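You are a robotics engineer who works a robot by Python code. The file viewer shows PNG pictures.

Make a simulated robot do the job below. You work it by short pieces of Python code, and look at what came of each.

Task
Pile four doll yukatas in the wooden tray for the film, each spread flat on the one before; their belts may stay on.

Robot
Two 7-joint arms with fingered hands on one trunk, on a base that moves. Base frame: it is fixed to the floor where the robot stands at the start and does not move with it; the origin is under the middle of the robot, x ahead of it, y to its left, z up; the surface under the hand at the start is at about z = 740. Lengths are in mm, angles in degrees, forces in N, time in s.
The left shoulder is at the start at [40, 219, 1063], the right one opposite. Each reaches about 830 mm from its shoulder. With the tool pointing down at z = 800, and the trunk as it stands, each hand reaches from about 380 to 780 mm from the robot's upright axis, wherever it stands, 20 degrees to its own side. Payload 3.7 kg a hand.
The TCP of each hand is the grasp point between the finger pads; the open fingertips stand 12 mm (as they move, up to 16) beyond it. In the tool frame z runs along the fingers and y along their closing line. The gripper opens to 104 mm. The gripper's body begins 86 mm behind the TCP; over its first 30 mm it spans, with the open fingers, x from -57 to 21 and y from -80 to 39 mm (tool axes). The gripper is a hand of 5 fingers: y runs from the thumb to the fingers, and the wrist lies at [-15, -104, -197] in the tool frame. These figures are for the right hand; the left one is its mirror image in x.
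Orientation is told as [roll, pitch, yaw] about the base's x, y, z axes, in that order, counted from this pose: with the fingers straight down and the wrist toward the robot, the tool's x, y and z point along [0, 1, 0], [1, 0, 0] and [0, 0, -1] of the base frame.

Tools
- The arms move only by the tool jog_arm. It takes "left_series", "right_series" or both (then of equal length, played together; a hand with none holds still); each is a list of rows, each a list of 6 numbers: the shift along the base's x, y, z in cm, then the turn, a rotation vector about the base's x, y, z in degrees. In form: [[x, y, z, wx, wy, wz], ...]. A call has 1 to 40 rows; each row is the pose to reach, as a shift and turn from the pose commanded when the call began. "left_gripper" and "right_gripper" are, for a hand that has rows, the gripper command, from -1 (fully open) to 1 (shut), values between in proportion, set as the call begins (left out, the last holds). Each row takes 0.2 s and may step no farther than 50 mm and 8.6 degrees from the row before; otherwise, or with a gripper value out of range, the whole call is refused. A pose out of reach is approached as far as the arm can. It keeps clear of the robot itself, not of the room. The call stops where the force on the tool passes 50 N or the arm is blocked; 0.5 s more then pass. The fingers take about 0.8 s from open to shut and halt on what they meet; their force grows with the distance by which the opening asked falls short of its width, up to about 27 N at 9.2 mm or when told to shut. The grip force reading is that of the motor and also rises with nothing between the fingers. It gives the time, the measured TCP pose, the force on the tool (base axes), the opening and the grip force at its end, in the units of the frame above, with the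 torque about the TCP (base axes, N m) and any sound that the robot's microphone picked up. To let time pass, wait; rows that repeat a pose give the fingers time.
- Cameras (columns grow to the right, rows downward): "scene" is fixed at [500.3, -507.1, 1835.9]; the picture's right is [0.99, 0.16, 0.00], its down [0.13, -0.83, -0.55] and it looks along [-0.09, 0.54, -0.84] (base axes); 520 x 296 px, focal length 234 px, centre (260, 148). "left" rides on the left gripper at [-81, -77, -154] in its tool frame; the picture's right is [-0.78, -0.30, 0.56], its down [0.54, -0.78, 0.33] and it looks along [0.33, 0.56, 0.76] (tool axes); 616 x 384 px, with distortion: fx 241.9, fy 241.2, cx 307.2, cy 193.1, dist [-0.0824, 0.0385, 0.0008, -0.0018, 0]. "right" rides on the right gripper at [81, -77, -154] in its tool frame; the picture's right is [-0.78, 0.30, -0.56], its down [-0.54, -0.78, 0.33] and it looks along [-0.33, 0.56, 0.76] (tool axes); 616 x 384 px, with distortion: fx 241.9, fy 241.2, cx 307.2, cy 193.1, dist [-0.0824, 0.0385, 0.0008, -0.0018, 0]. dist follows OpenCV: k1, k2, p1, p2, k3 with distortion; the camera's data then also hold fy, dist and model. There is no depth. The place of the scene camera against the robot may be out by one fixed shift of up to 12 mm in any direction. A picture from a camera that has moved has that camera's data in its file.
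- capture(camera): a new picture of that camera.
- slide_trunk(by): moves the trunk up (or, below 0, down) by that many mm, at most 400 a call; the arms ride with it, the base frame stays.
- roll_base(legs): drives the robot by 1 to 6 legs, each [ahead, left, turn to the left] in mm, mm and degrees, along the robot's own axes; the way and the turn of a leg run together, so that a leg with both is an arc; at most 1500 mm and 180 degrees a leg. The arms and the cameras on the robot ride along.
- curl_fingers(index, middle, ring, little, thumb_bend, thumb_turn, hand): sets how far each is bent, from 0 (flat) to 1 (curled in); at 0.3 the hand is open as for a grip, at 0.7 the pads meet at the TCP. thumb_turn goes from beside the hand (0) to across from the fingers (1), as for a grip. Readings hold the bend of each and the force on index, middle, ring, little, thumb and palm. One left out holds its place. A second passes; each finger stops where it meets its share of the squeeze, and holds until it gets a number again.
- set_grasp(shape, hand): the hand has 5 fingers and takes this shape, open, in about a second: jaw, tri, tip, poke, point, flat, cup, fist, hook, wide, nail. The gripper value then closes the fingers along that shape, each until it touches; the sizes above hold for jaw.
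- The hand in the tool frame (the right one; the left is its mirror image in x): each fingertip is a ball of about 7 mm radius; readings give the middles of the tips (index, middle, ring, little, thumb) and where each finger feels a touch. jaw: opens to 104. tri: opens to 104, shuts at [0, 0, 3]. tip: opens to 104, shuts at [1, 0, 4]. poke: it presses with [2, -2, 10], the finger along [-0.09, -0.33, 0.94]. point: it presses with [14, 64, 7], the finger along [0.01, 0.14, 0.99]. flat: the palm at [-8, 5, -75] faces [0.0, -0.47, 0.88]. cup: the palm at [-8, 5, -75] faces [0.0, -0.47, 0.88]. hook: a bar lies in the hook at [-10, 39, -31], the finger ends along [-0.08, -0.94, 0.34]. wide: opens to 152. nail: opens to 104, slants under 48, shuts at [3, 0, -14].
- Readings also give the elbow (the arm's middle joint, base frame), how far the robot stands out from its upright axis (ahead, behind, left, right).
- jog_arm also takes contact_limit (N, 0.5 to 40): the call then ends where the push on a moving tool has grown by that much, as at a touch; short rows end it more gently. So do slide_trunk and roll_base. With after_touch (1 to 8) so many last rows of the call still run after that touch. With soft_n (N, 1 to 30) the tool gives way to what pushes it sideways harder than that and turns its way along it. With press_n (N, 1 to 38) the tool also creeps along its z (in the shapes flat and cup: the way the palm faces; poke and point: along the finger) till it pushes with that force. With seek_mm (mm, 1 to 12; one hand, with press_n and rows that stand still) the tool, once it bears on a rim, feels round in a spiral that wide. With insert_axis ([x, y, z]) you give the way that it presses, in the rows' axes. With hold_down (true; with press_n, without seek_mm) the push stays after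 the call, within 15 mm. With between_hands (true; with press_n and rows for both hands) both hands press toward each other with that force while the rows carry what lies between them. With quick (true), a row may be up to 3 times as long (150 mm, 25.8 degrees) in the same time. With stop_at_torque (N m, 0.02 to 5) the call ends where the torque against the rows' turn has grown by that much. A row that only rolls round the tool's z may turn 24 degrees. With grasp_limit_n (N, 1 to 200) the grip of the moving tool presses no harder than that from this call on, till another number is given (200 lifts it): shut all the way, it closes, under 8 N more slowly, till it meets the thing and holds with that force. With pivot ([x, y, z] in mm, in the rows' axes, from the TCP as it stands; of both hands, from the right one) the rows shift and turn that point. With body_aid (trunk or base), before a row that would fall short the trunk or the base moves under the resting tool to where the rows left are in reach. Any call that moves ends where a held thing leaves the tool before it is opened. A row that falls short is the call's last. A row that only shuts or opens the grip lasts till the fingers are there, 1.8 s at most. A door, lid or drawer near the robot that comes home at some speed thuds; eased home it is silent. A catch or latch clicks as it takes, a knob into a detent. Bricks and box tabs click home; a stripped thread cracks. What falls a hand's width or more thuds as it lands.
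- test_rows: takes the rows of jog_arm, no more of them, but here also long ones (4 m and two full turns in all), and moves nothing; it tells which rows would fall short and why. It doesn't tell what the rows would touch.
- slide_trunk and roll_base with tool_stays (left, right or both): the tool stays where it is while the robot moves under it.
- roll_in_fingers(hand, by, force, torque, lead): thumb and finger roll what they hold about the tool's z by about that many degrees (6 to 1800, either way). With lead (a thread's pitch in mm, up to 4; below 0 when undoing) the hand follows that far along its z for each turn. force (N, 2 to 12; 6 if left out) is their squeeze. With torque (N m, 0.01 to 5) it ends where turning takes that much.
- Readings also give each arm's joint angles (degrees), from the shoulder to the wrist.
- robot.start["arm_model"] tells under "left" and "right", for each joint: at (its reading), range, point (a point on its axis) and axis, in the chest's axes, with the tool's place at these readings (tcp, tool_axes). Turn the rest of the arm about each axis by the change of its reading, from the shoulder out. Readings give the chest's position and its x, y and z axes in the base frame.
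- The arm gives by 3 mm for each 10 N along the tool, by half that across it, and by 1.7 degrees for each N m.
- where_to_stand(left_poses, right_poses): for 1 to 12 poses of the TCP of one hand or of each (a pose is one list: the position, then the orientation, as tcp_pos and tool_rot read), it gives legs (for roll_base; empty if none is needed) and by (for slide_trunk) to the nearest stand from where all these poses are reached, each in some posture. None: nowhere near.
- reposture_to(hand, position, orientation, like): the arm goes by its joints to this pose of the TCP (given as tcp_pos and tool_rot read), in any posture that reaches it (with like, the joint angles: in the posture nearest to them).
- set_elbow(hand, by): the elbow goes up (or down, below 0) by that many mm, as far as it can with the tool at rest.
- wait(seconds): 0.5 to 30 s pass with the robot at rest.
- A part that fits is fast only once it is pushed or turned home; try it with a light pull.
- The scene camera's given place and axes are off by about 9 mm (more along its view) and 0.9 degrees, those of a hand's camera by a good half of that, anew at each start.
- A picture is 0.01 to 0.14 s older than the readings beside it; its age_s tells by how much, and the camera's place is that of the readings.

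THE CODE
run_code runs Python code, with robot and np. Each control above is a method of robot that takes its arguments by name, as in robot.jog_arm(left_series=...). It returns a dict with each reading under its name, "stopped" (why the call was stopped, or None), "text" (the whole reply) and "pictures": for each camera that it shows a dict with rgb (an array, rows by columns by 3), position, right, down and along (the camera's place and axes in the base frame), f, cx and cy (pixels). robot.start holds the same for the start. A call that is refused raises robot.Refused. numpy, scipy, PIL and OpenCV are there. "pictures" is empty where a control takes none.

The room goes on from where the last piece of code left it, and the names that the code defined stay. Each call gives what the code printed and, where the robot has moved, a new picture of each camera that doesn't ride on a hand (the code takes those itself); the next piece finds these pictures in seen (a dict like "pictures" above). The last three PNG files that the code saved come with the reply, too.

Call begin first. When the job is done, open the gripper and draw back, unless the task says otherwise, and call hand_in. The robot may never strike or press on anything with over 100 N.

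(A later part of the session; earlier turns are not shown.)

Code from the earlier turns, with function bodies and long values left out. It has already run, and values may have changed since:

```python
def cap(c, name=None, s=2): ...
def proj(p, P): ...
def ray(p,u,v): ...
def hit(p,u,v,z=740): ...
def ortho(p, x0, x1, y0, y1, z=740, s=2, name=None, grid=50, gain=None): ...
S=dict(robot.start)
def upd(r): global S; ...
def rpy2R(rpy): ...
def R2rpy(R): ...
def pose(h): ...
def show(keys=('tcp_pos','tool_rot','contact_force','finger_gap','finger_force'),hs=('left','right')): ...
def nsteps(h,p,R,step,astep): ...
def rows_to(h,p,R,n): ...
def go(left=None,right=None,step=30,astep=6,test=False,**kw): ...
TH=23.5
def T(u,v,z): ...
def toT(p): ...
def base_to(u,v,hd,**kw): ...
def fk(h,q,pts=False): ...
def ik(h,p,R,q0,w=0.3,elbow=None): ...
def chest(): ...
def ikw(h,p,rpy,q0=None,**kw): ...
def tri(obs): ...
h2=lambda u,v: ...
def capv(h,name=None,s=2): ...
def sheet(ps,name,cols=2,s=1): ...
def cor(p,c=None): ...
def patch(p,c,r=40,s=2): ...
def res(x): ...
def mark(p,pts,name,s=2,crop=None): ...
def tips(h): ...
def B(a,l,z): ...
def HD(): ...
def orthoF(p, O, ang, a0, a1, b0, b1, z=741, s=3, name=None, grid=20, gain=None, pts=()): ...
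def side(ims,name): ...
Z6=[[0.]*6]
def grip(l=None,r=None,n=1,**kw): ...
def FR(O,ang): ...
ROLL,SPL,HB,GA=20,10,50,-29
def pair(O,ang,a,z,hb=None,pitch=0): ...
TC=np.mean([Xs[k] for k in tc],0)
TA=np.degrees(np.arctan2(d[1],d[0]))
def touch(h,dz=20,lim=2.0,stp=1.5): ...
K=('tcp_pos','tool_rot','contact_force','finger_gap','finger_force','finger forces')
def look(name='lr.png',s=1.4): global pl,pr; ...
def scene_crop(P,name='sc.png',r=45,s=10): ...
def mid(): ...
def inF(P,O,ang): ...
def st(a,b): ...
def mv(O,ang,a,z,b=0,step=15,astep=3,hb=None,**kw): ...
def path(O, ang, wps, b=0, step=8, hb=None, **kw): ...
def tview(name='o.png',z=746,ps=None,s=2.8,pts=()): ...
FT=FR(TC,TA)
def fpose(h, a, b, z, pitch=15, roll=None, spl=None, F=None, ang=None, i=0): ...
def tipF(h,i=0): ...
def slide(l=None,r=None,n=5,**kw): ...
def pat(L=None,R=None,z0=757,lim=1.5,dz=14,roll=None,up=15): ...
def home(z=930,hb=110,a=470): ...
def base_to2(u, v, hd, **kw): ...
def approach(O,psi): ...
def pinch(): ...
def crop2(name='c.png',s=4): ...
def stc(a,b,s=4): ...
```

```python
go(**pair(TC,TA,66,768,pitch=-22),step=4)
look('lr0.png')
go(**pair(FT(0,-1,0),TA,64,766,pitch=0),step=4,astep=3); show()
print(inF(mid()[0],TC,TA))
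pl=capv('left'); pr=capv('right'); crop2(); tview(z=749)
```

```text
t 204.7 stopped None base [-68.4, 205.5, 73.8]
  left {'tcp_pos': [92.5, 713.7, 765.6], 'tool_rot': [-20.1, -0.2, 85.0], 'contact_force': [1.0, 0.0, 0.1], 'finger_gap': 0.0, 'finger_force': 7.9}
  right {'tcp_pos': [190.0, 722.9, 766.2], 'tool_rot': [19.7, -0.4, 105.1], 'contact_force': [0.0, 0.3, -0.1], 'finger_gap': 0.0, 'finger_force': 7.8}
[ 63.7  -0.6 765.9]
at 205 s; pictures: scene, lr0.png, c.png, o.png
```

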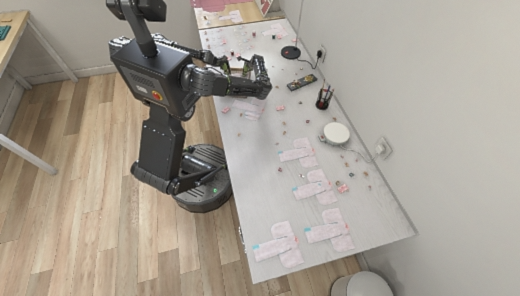

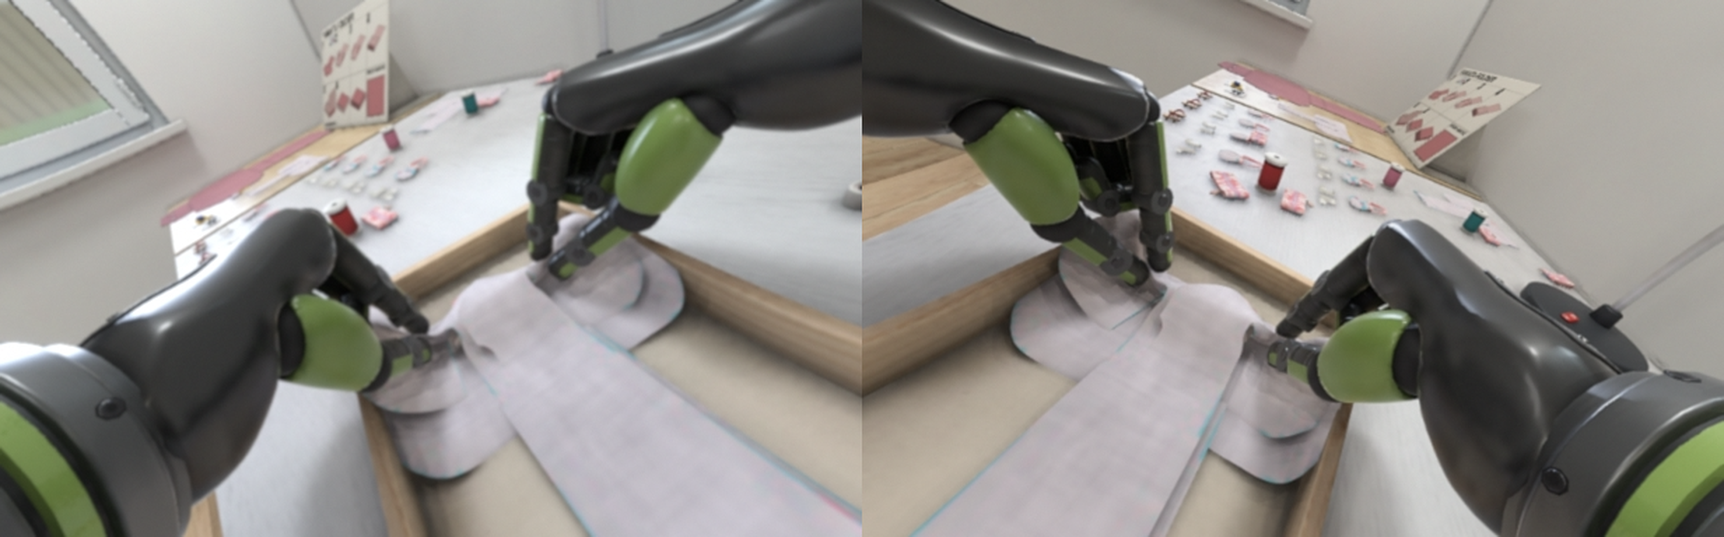

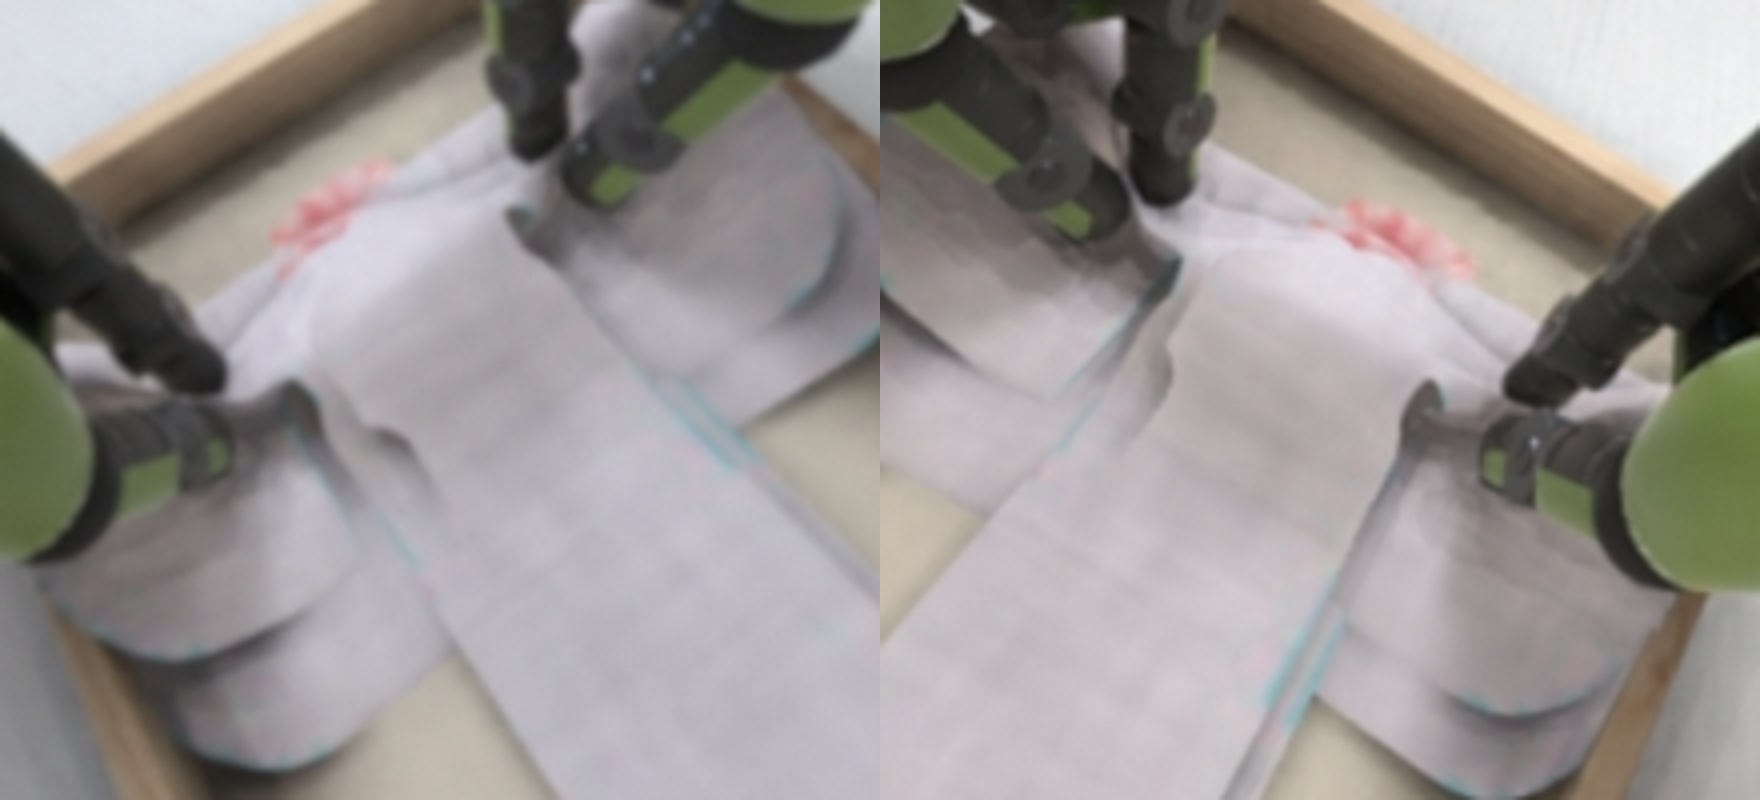

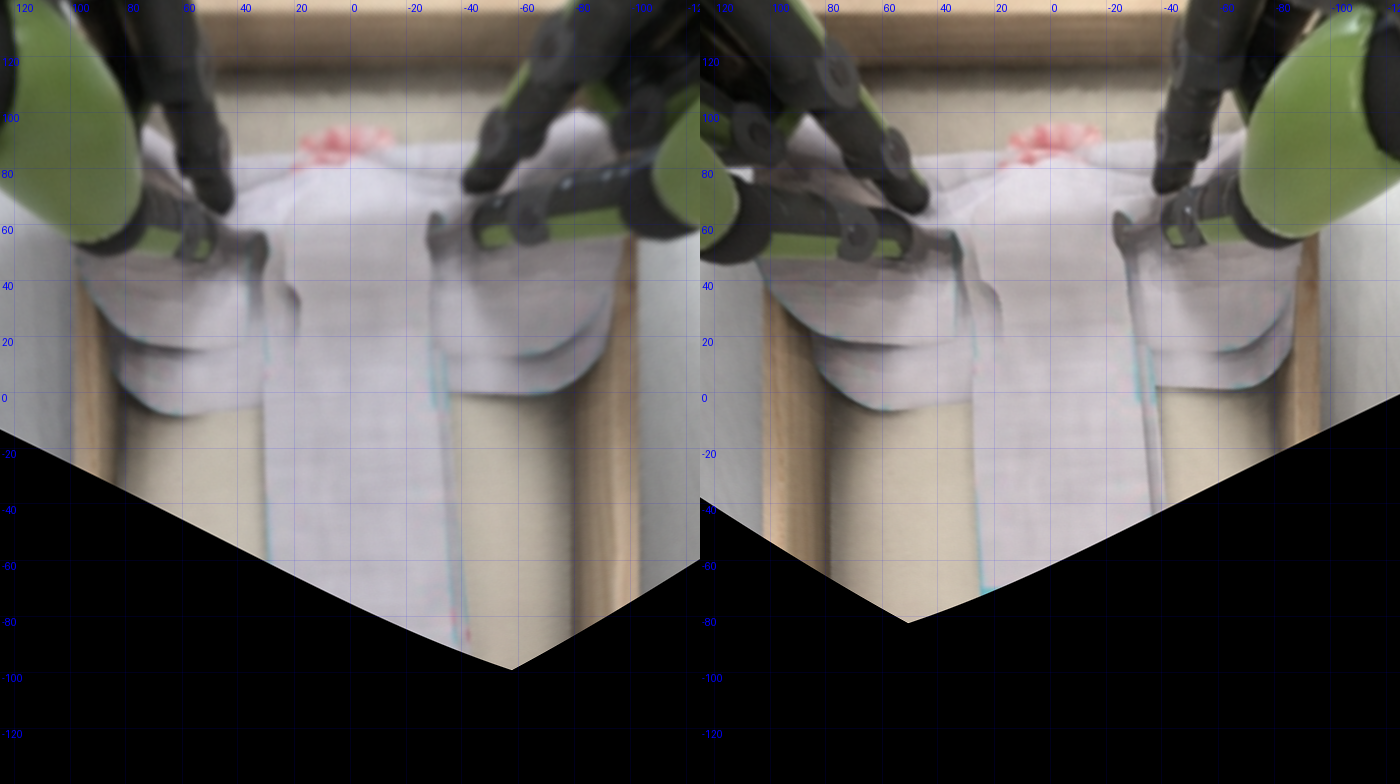

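```python
def release():
    touch('left',dz=14,lim=1.5,stp=1); touch('right',dz=14,lim=1.5,stp=1)
    upd(robot.jog_arm(left_series=Z6*3,right_series=Z6*3,left_gripper=0.7,right_gripper=0.7))
    upd(robot.jog_arm(left_series=Z6*3,right_series=Z6*3,left_gripper=0.4,right_gripper=0.4)); show(K)
release()
look('lr0.png')
slide((0,0,28),(0,0,28),n=5)
mv(TC,TA,40,850,hb=75,step=20,astep=5)
look(); tview(z=749)
```

```text
left stopped in row 6 (left hand): the force on the tool changed by as much as was asked; the commanded pose now lies on the row's line, as far along as the tool got [93.2, 713.8, 761.4] [0.5, 0.1, 0.5] [0.2, 0.0, 0.0, 0.0, 0.0, 0.0] tipz [758.5 756.2]
right stopped in row 10 (right hand): the force on the tool changed by as much as was asked; the commanded pose now lies on the row's line, as far along as the tool got [189.7, 722.5, 758.7] [0.0, -0.4, 0.7] [0.0, 0.1, 0.0, 0.0, 0.0, 0.1] tipz [754.1 755. ]
t 212.0 stopped None base [-68.4, 205.5, 73.8]
  left {'tcp_pos': [93.3, 713.8, 761.4], 'tool_rot': [-20.1, -0.3, 85.0], 'contact_force': [-1.0, 0.1, 0.2], 'finger_gap': 32.1, 'finger_force': 0.0, 'finger forces': [0.0, 0.1, 0.0, 0.1, 0.0, 0.1]}
  right {'tcp_pos': [189.5, 722.8, 758.6], 'tool_rot': [19.7, -0.5, 105.1], 'contact_force': [-0.3, -0.5, -0.4], 'finger_gap': 31.6, 'finger_force': 0.0, 'finger forces': [0.1, 0.0, 0.0, 0.0, 0.0, 0.1]}
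[ 85.5  42.5 777.5] [ 87.2 -42.9 776. ] [0.1, 0.1, -0.1] [0.1, 0.2, 0.1] None
at 215 s; pictures: scene, lr0.png, lr.png, o.png
```

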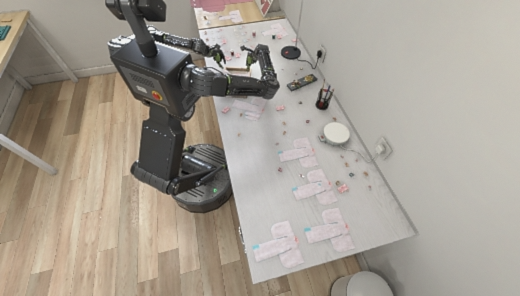

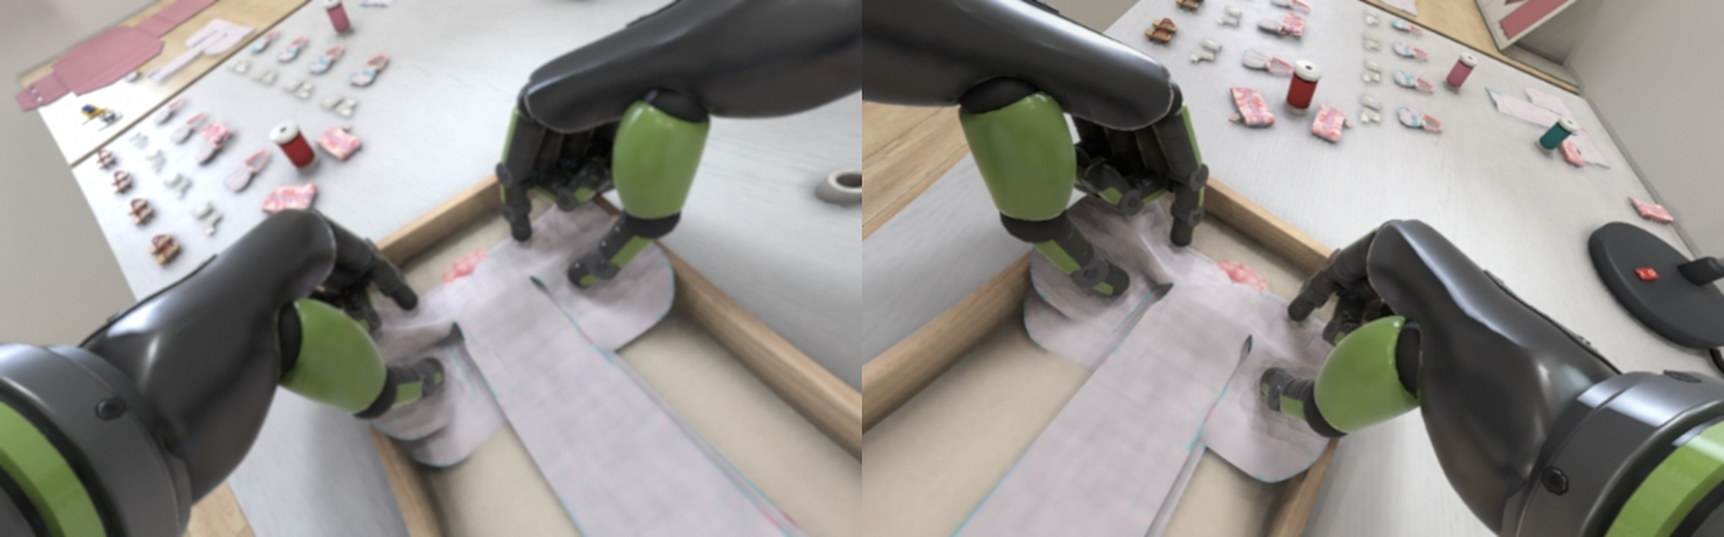

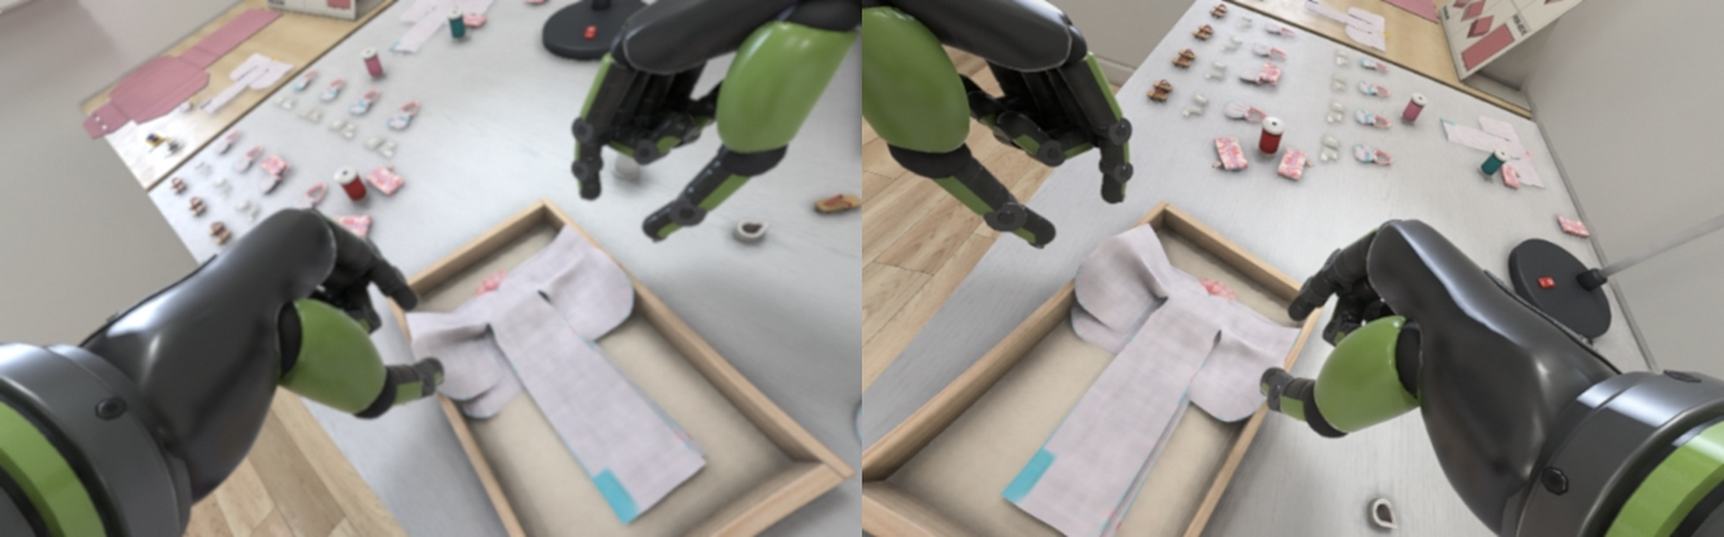

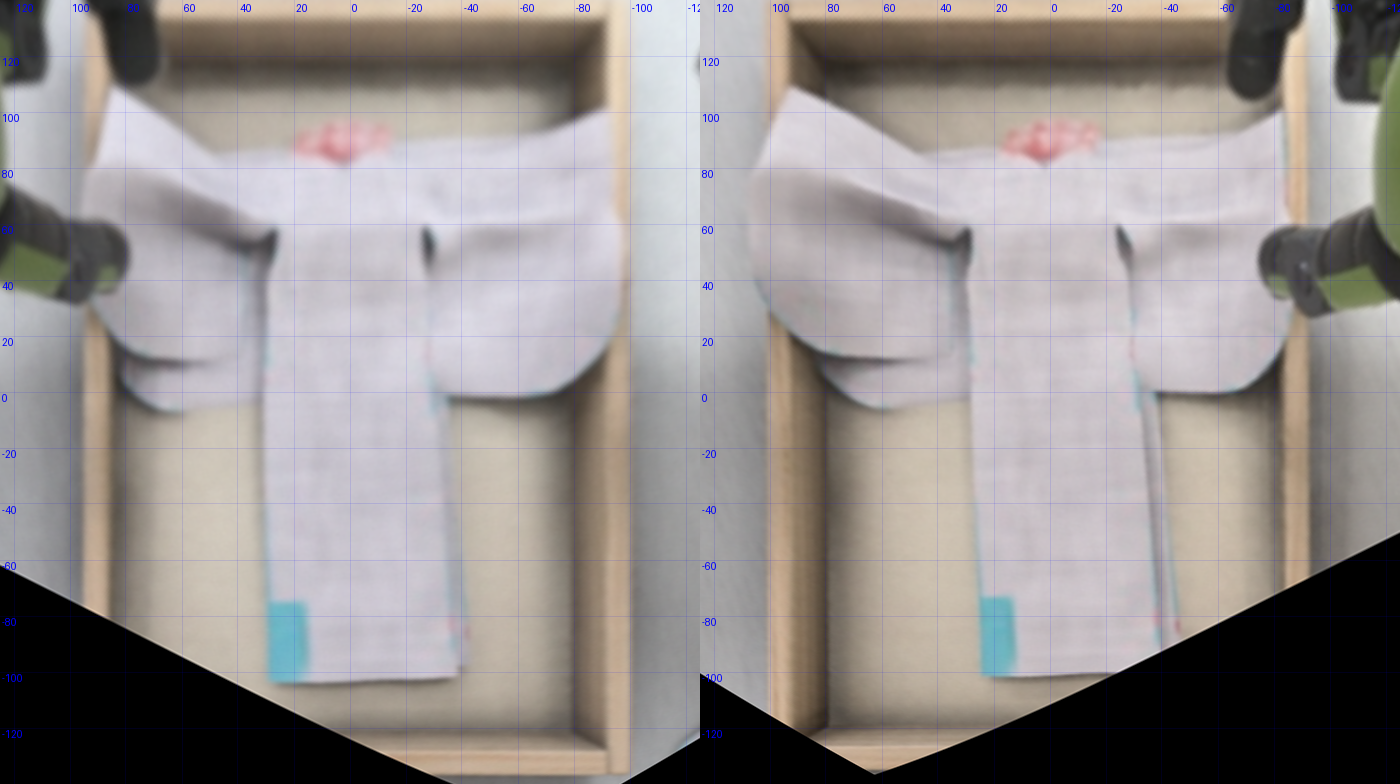

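```python
go(left=fpose('left',63,47,790),right=fpose('right',60,-46,790),step=20,astep=5)
go(left=fpose('left',63,47,767),right=fpose('right',60,-46,762),step=8)
look('lr0.png')
go(left=fpose('left',62,47,755),right=fpose('right',60,-46,754),step=2)
print(tipF('left'),tipF('right'))
pl=capv('left'); pr=capv('right'); crop2(); tview(z=749)
```

```text
[ 62.1  48.1 754.5] [ 59.1 -44.8 754.8]
at 219 s; pictures: scene, lr0.png, c.png, o.png
```

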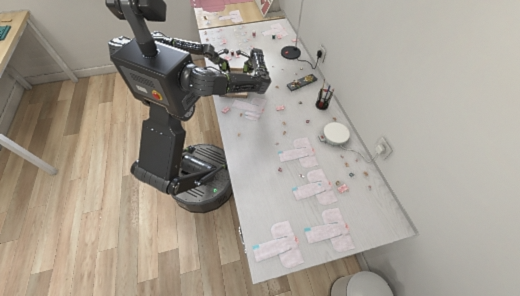

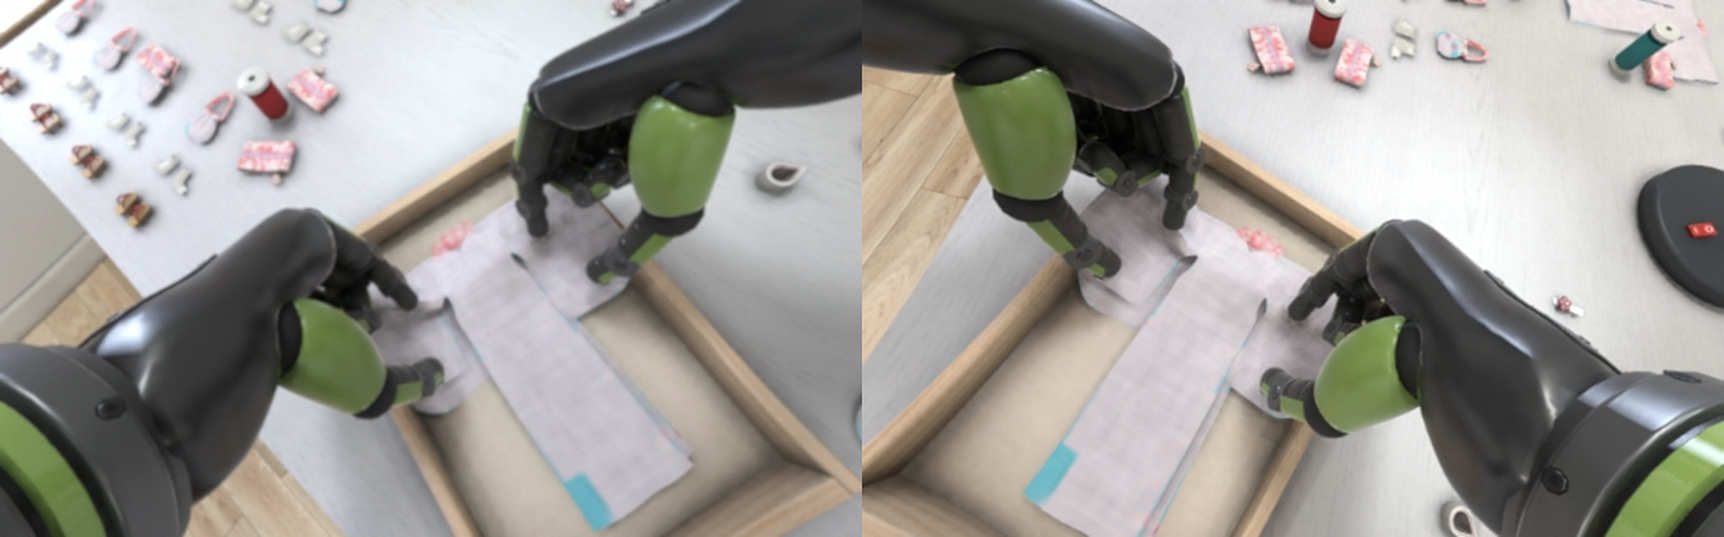

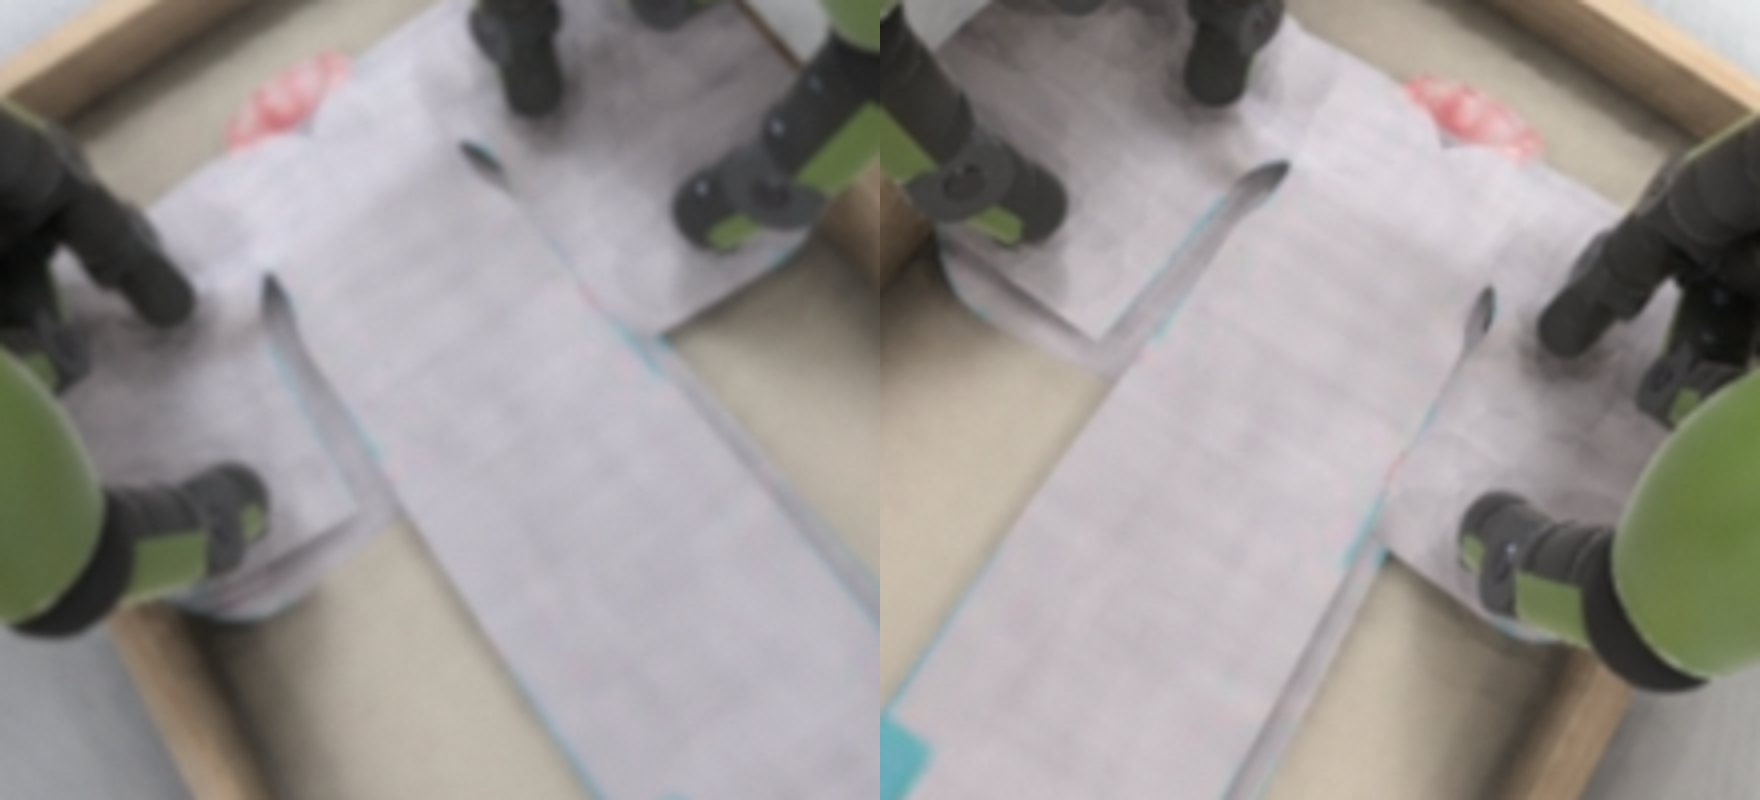

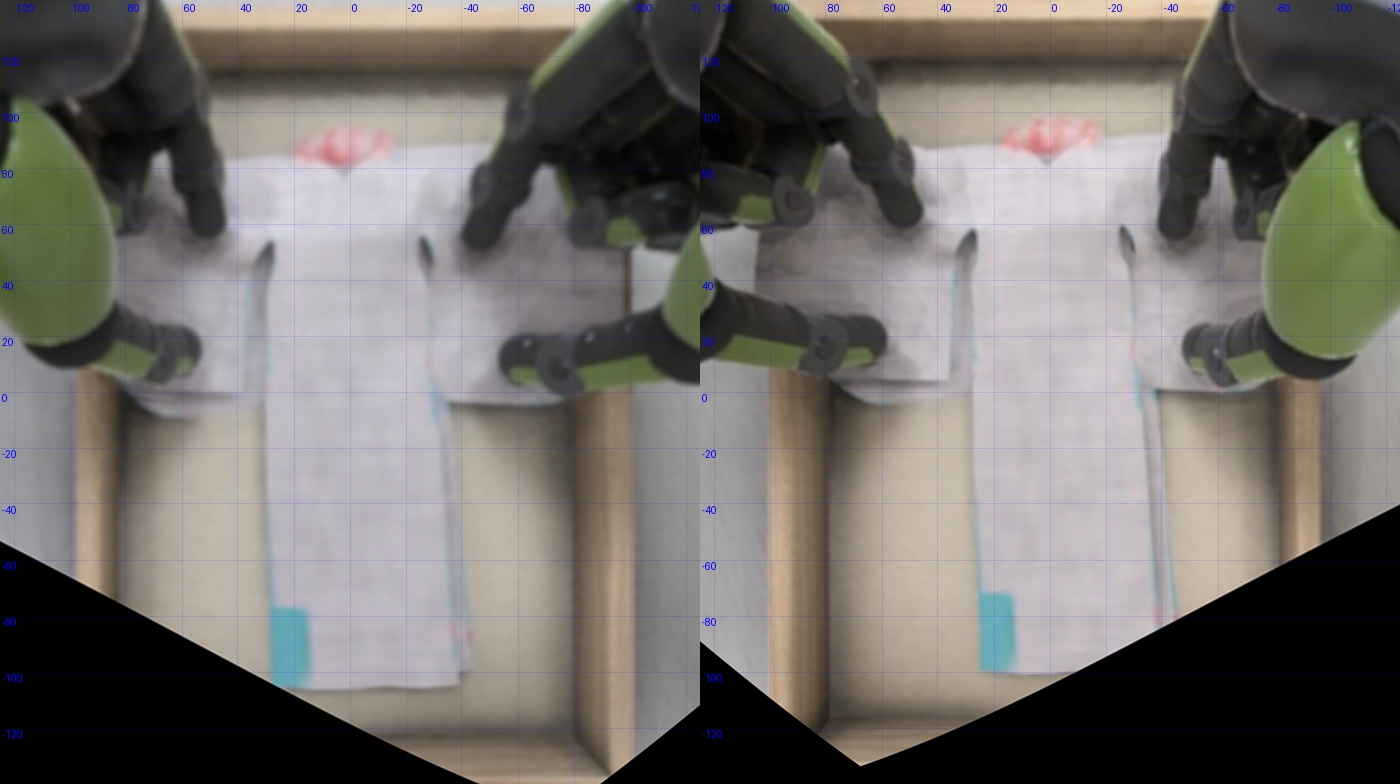

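```python
touch('left',dz=10,lim=2,stp=1); touch('right',dz=10,lim=2,stp=1); print(tipF('left'),tipF('right'))
slide((0,0,22),(0,0,22),n=4)
pat(L=(62,62),R=(59,-62),roll=12,z0=763,dz=20,lim=2)
mv(TC,TA,40,850,hb=75,step=20,astep=5)
pl=capv('left','left.png'); pr=capv('right','right.png'); tview(z=749)
```

```text
left stopped in row 10 (left hand): the force on the tool changed by as much as was asked; the commanded pose now lies on the row's line, as far along as the tool got [89.8, 692.0, 763.5] [-1.0, -0.1, 1.9] [0.0, 0.0, 0.1, 0.0, 0.0, 0.0] tipz [754.1 766.6]
right stopped in row 10 (right hand): the force on the tool changed by as much as was asked; the commanded pose now lies on the row's line, as far along as the tool got [192.7, 695.7, 764.1] [-0.1, -1.2, 2.1] [0.0, 0.1, 0.0, 0.1, 0.0, 0.0] tipz [754.8 766.7]
[ 61.9  47.7 747.1] [ 56.4 -45.5 747.8]
[ 62.3  47.5 769.6] [ 55.8 -44.7 767.7] [-0.1, 0.1, -0.2] [0.3, 0.4, -0.8] None
left stopped in row 20 (left hand): the force on the tool changed by as much as was asked; the commanded pose now lies on the row's line, as far along as the tool got [76.2, 689.5, 763.2] [-1.1, -1.3, 1.4] [0.1, 0.0, 0.1, 0.0, 0.1, 0.0] tipz [754.1 766.2]
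   tip [ 59.8  62.6 747.1]
right stopped in row 20 (right hand): the force on the tool changed by as much as was asked; the commanded pose now lies on the row's line, as far along as the tool got [208.2, 699.8, 764.1] [-0.4, 0.6, 1.2] [0.0, 0.1, 0.1, 0.0, 0.1, 0.0] tipz [755.3 766.7]
   tip [ 60.  -62.3 748.3]
[ 59.7  63.2 765.2] [ 59.7 -62.5 763. ] [0.2, -0.3, 0.3] [-0.5, 0.1, -0.2] None
at 238 s; pictures: scene, left.png, right.png, o.png
```

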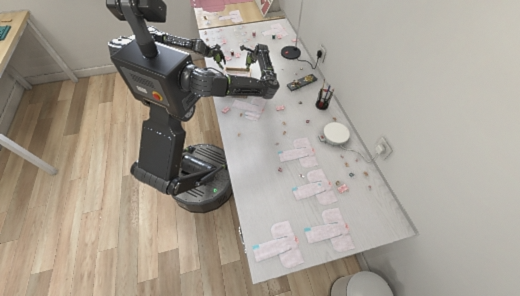

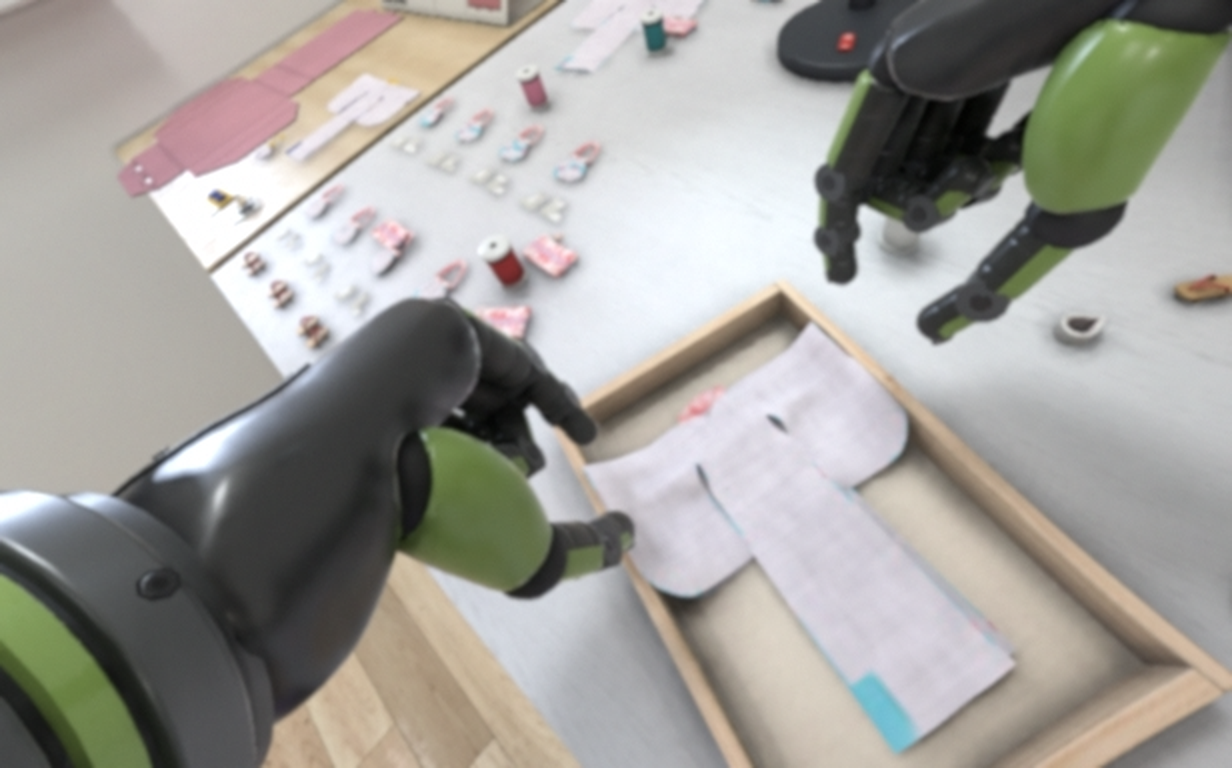

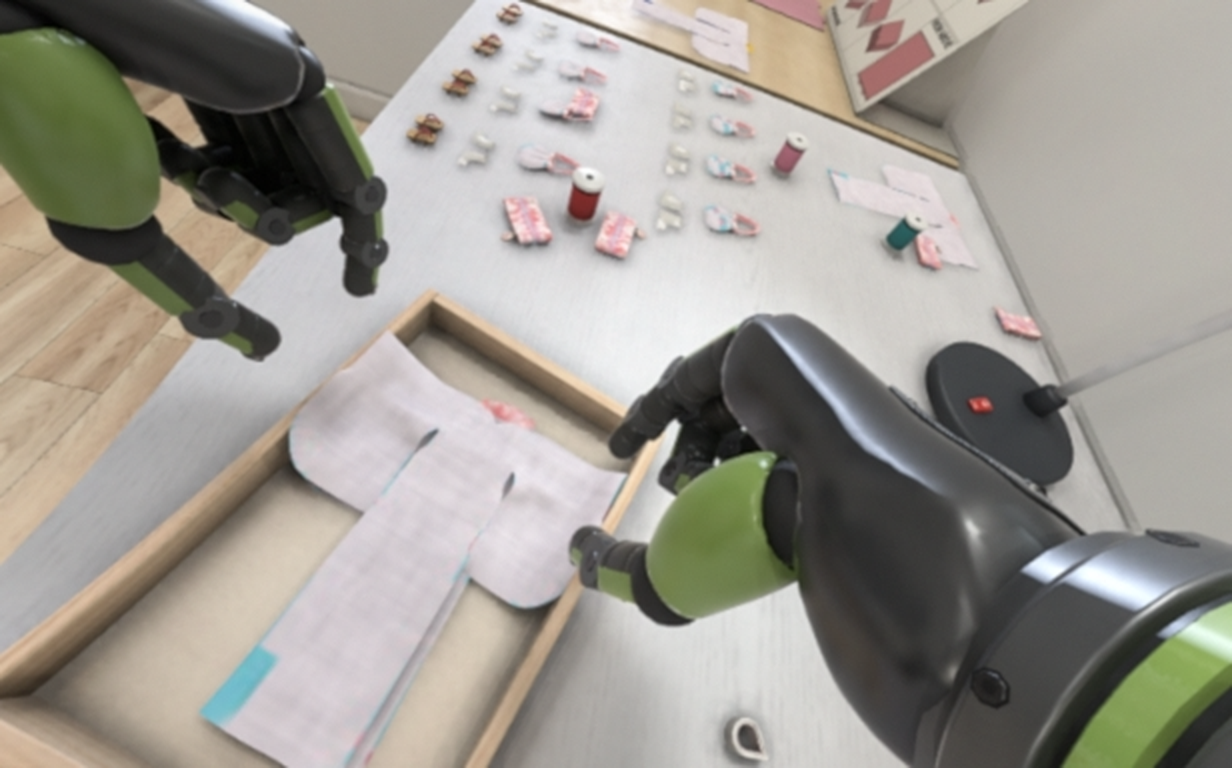

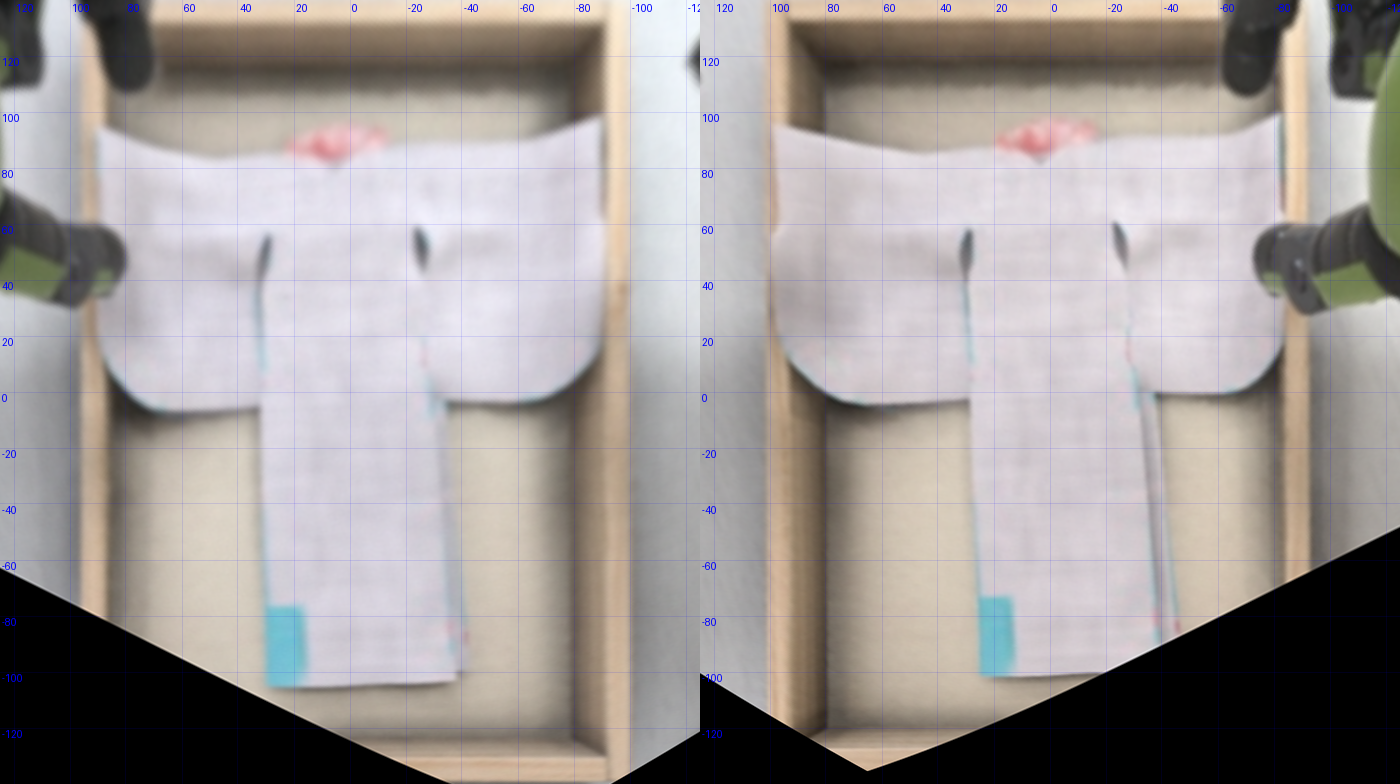

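```python
home(z=960)
base_to2(-110,-280,TH)
go(left=(B(430,120,1000),[-ROLL,-15,HD()-30]),right=(B(430,-200,1000),[0,-20,HD()-25]),step=25,astep=5)
pl=capv('left','left.png'); pr=capv('right','right.png')
```

```text
!! right err [ 0.3 -2.7 -2.1] None
base uv [-126.8 -269.4] 21.1 None
!! right err [ 1.8 -2.4  0.4] None
at 248 s; pictures: scene, left.png, right.png
```

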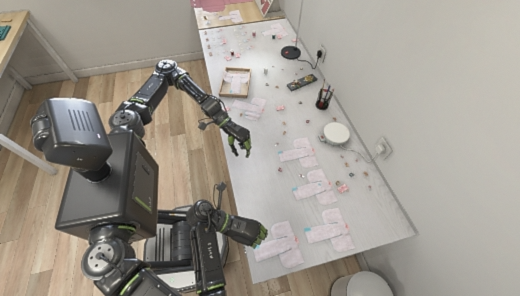

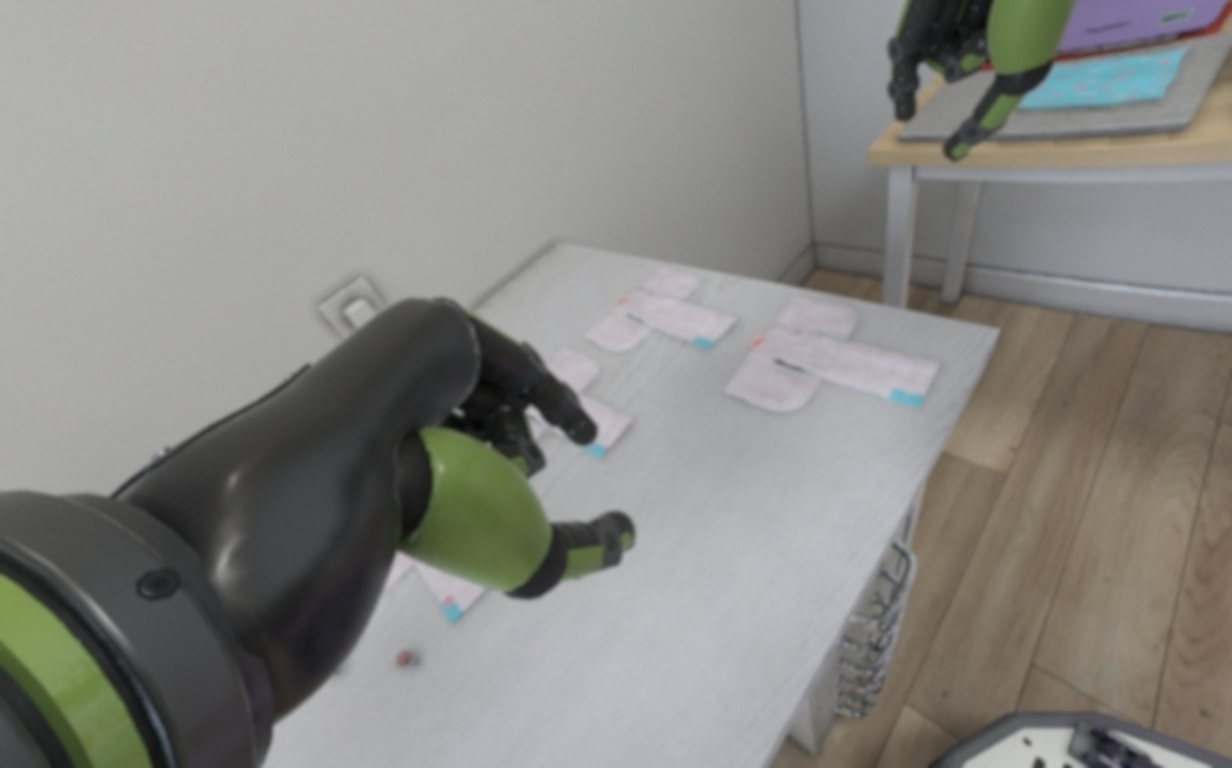

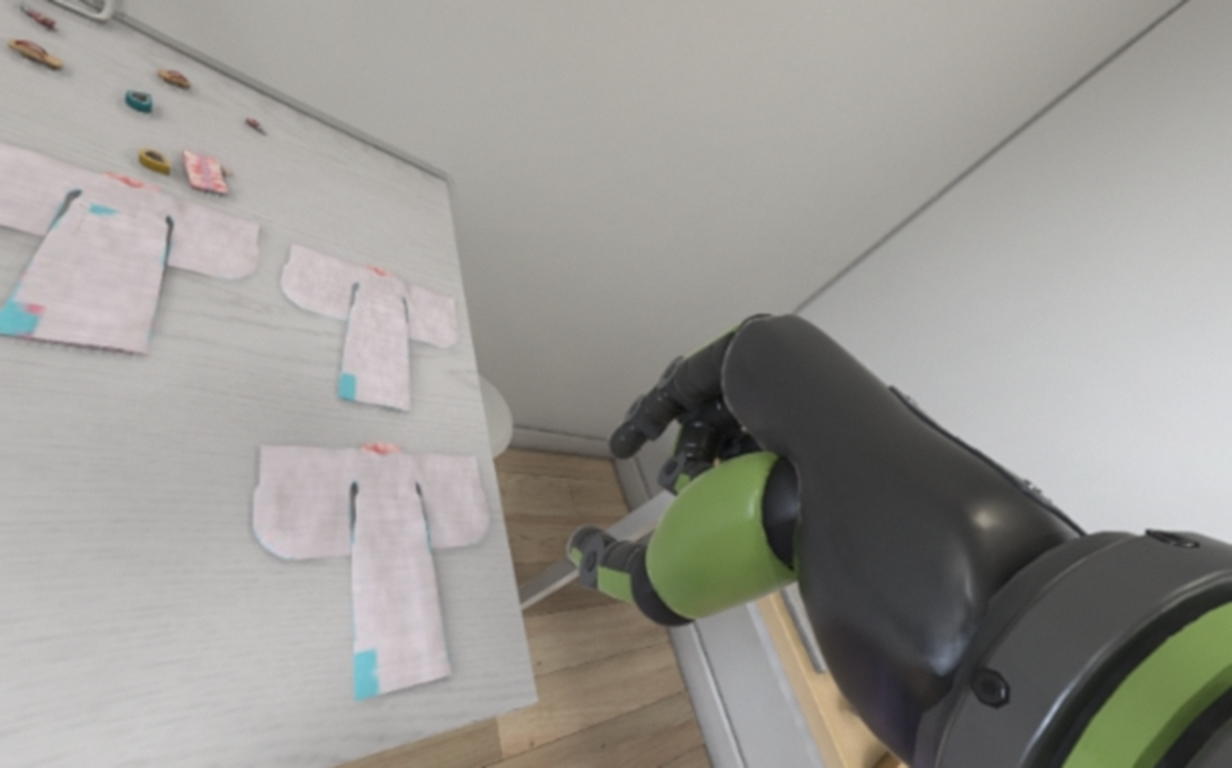

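```python
for nm,uv,z in [('corner',(872,150),740),('edge',(1225,145),740),('rear leg',(950,303),0),('wall',(1200,328),0),('handle',(850,712),100),('drawer',(815,755),0)]:
    print(nm,toT(hit(cor(pl),*h2(*uv),z)).round())
print(toT(hit(cor(pr),*h2(505,615),0)).round(),S['stands out'],toT(S['right_elbow']))
side([orthoF(p,(0,0),TH,230,520,-630,-360,s=2.8) for p in (pl,pr)],'o.png')
```

```text
corner [  548. -1014.   740.]
edge [  144. -1010.   740.]
rear leg [  506. -1564.     0.]
wall [  -21. -1641.     0.]
handle [ 245. -317.  100.]
drawer [ 267. -234.    0.]
[  495. -1054.     0.] [478.0, 348.0, 574.0, 499.0] [ 126.68118958 -719.81544594 1140.4       ]
at 248 s; pictures: o.png
```

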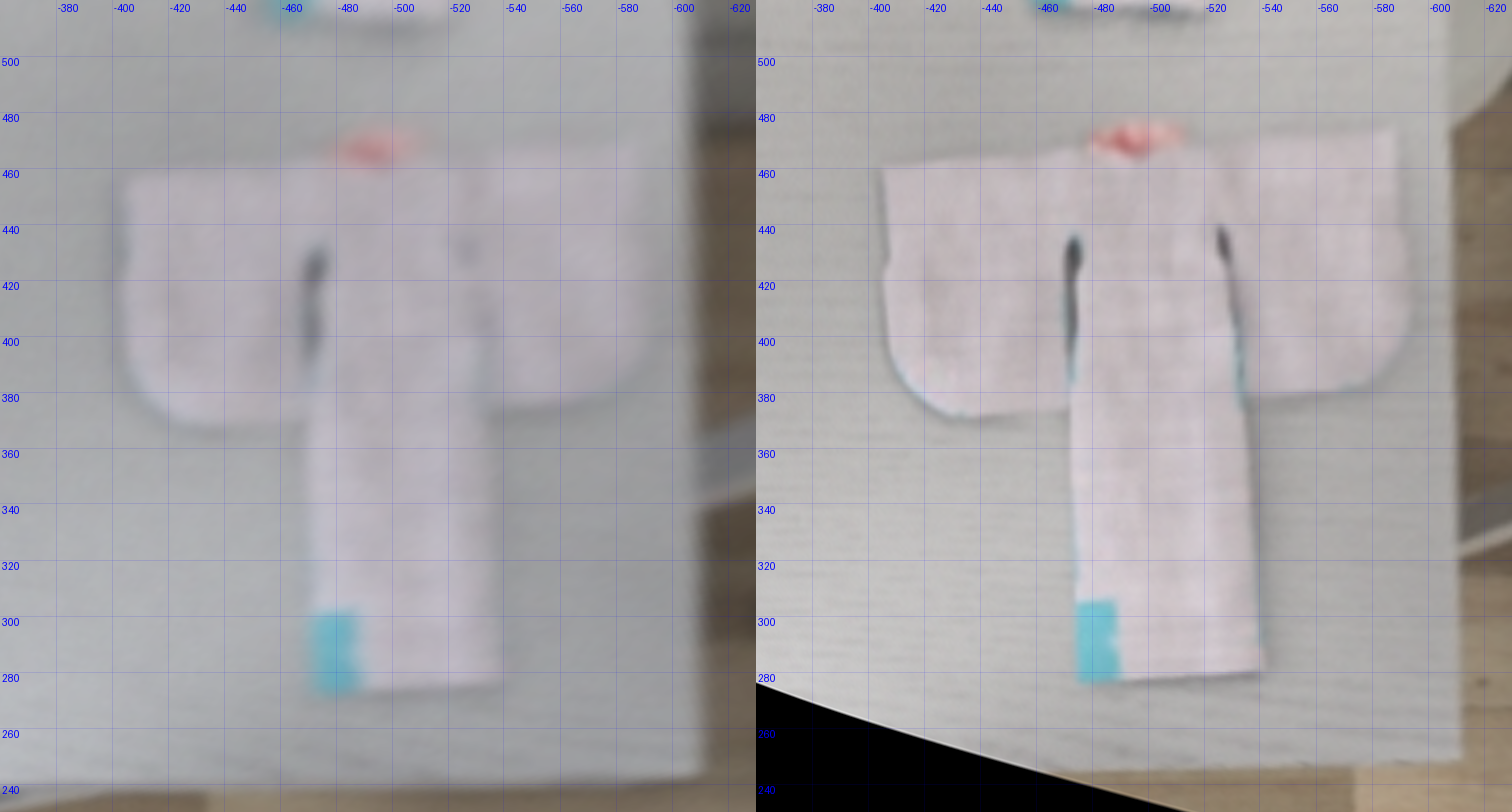

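```python
home(z=930,hb=90)
base_to(-100,-420,TH)
OC=T(466,-495,0); psiC=TH+4
go(**pair(OC,psiC,-40,860,hb=85),step=25,astep=5)
look()
side([orthoF(p,OC,psiC,-210,60,-130,130,s=2.8) for p in (pl,pr)],'o.png')
print(toT(S['right_elbow']),S['stands out'])
```

```text
base uv [-100.4 -421.6] 23.5 None
!! right err [ 1.8 -5.  -3. ] None
[ 131.94034518 -880.76137251 1094.        ] [586.0, 345.0, 429.0, 531.0]
at 255 s; pictures: scene, lr.png, o.png
```

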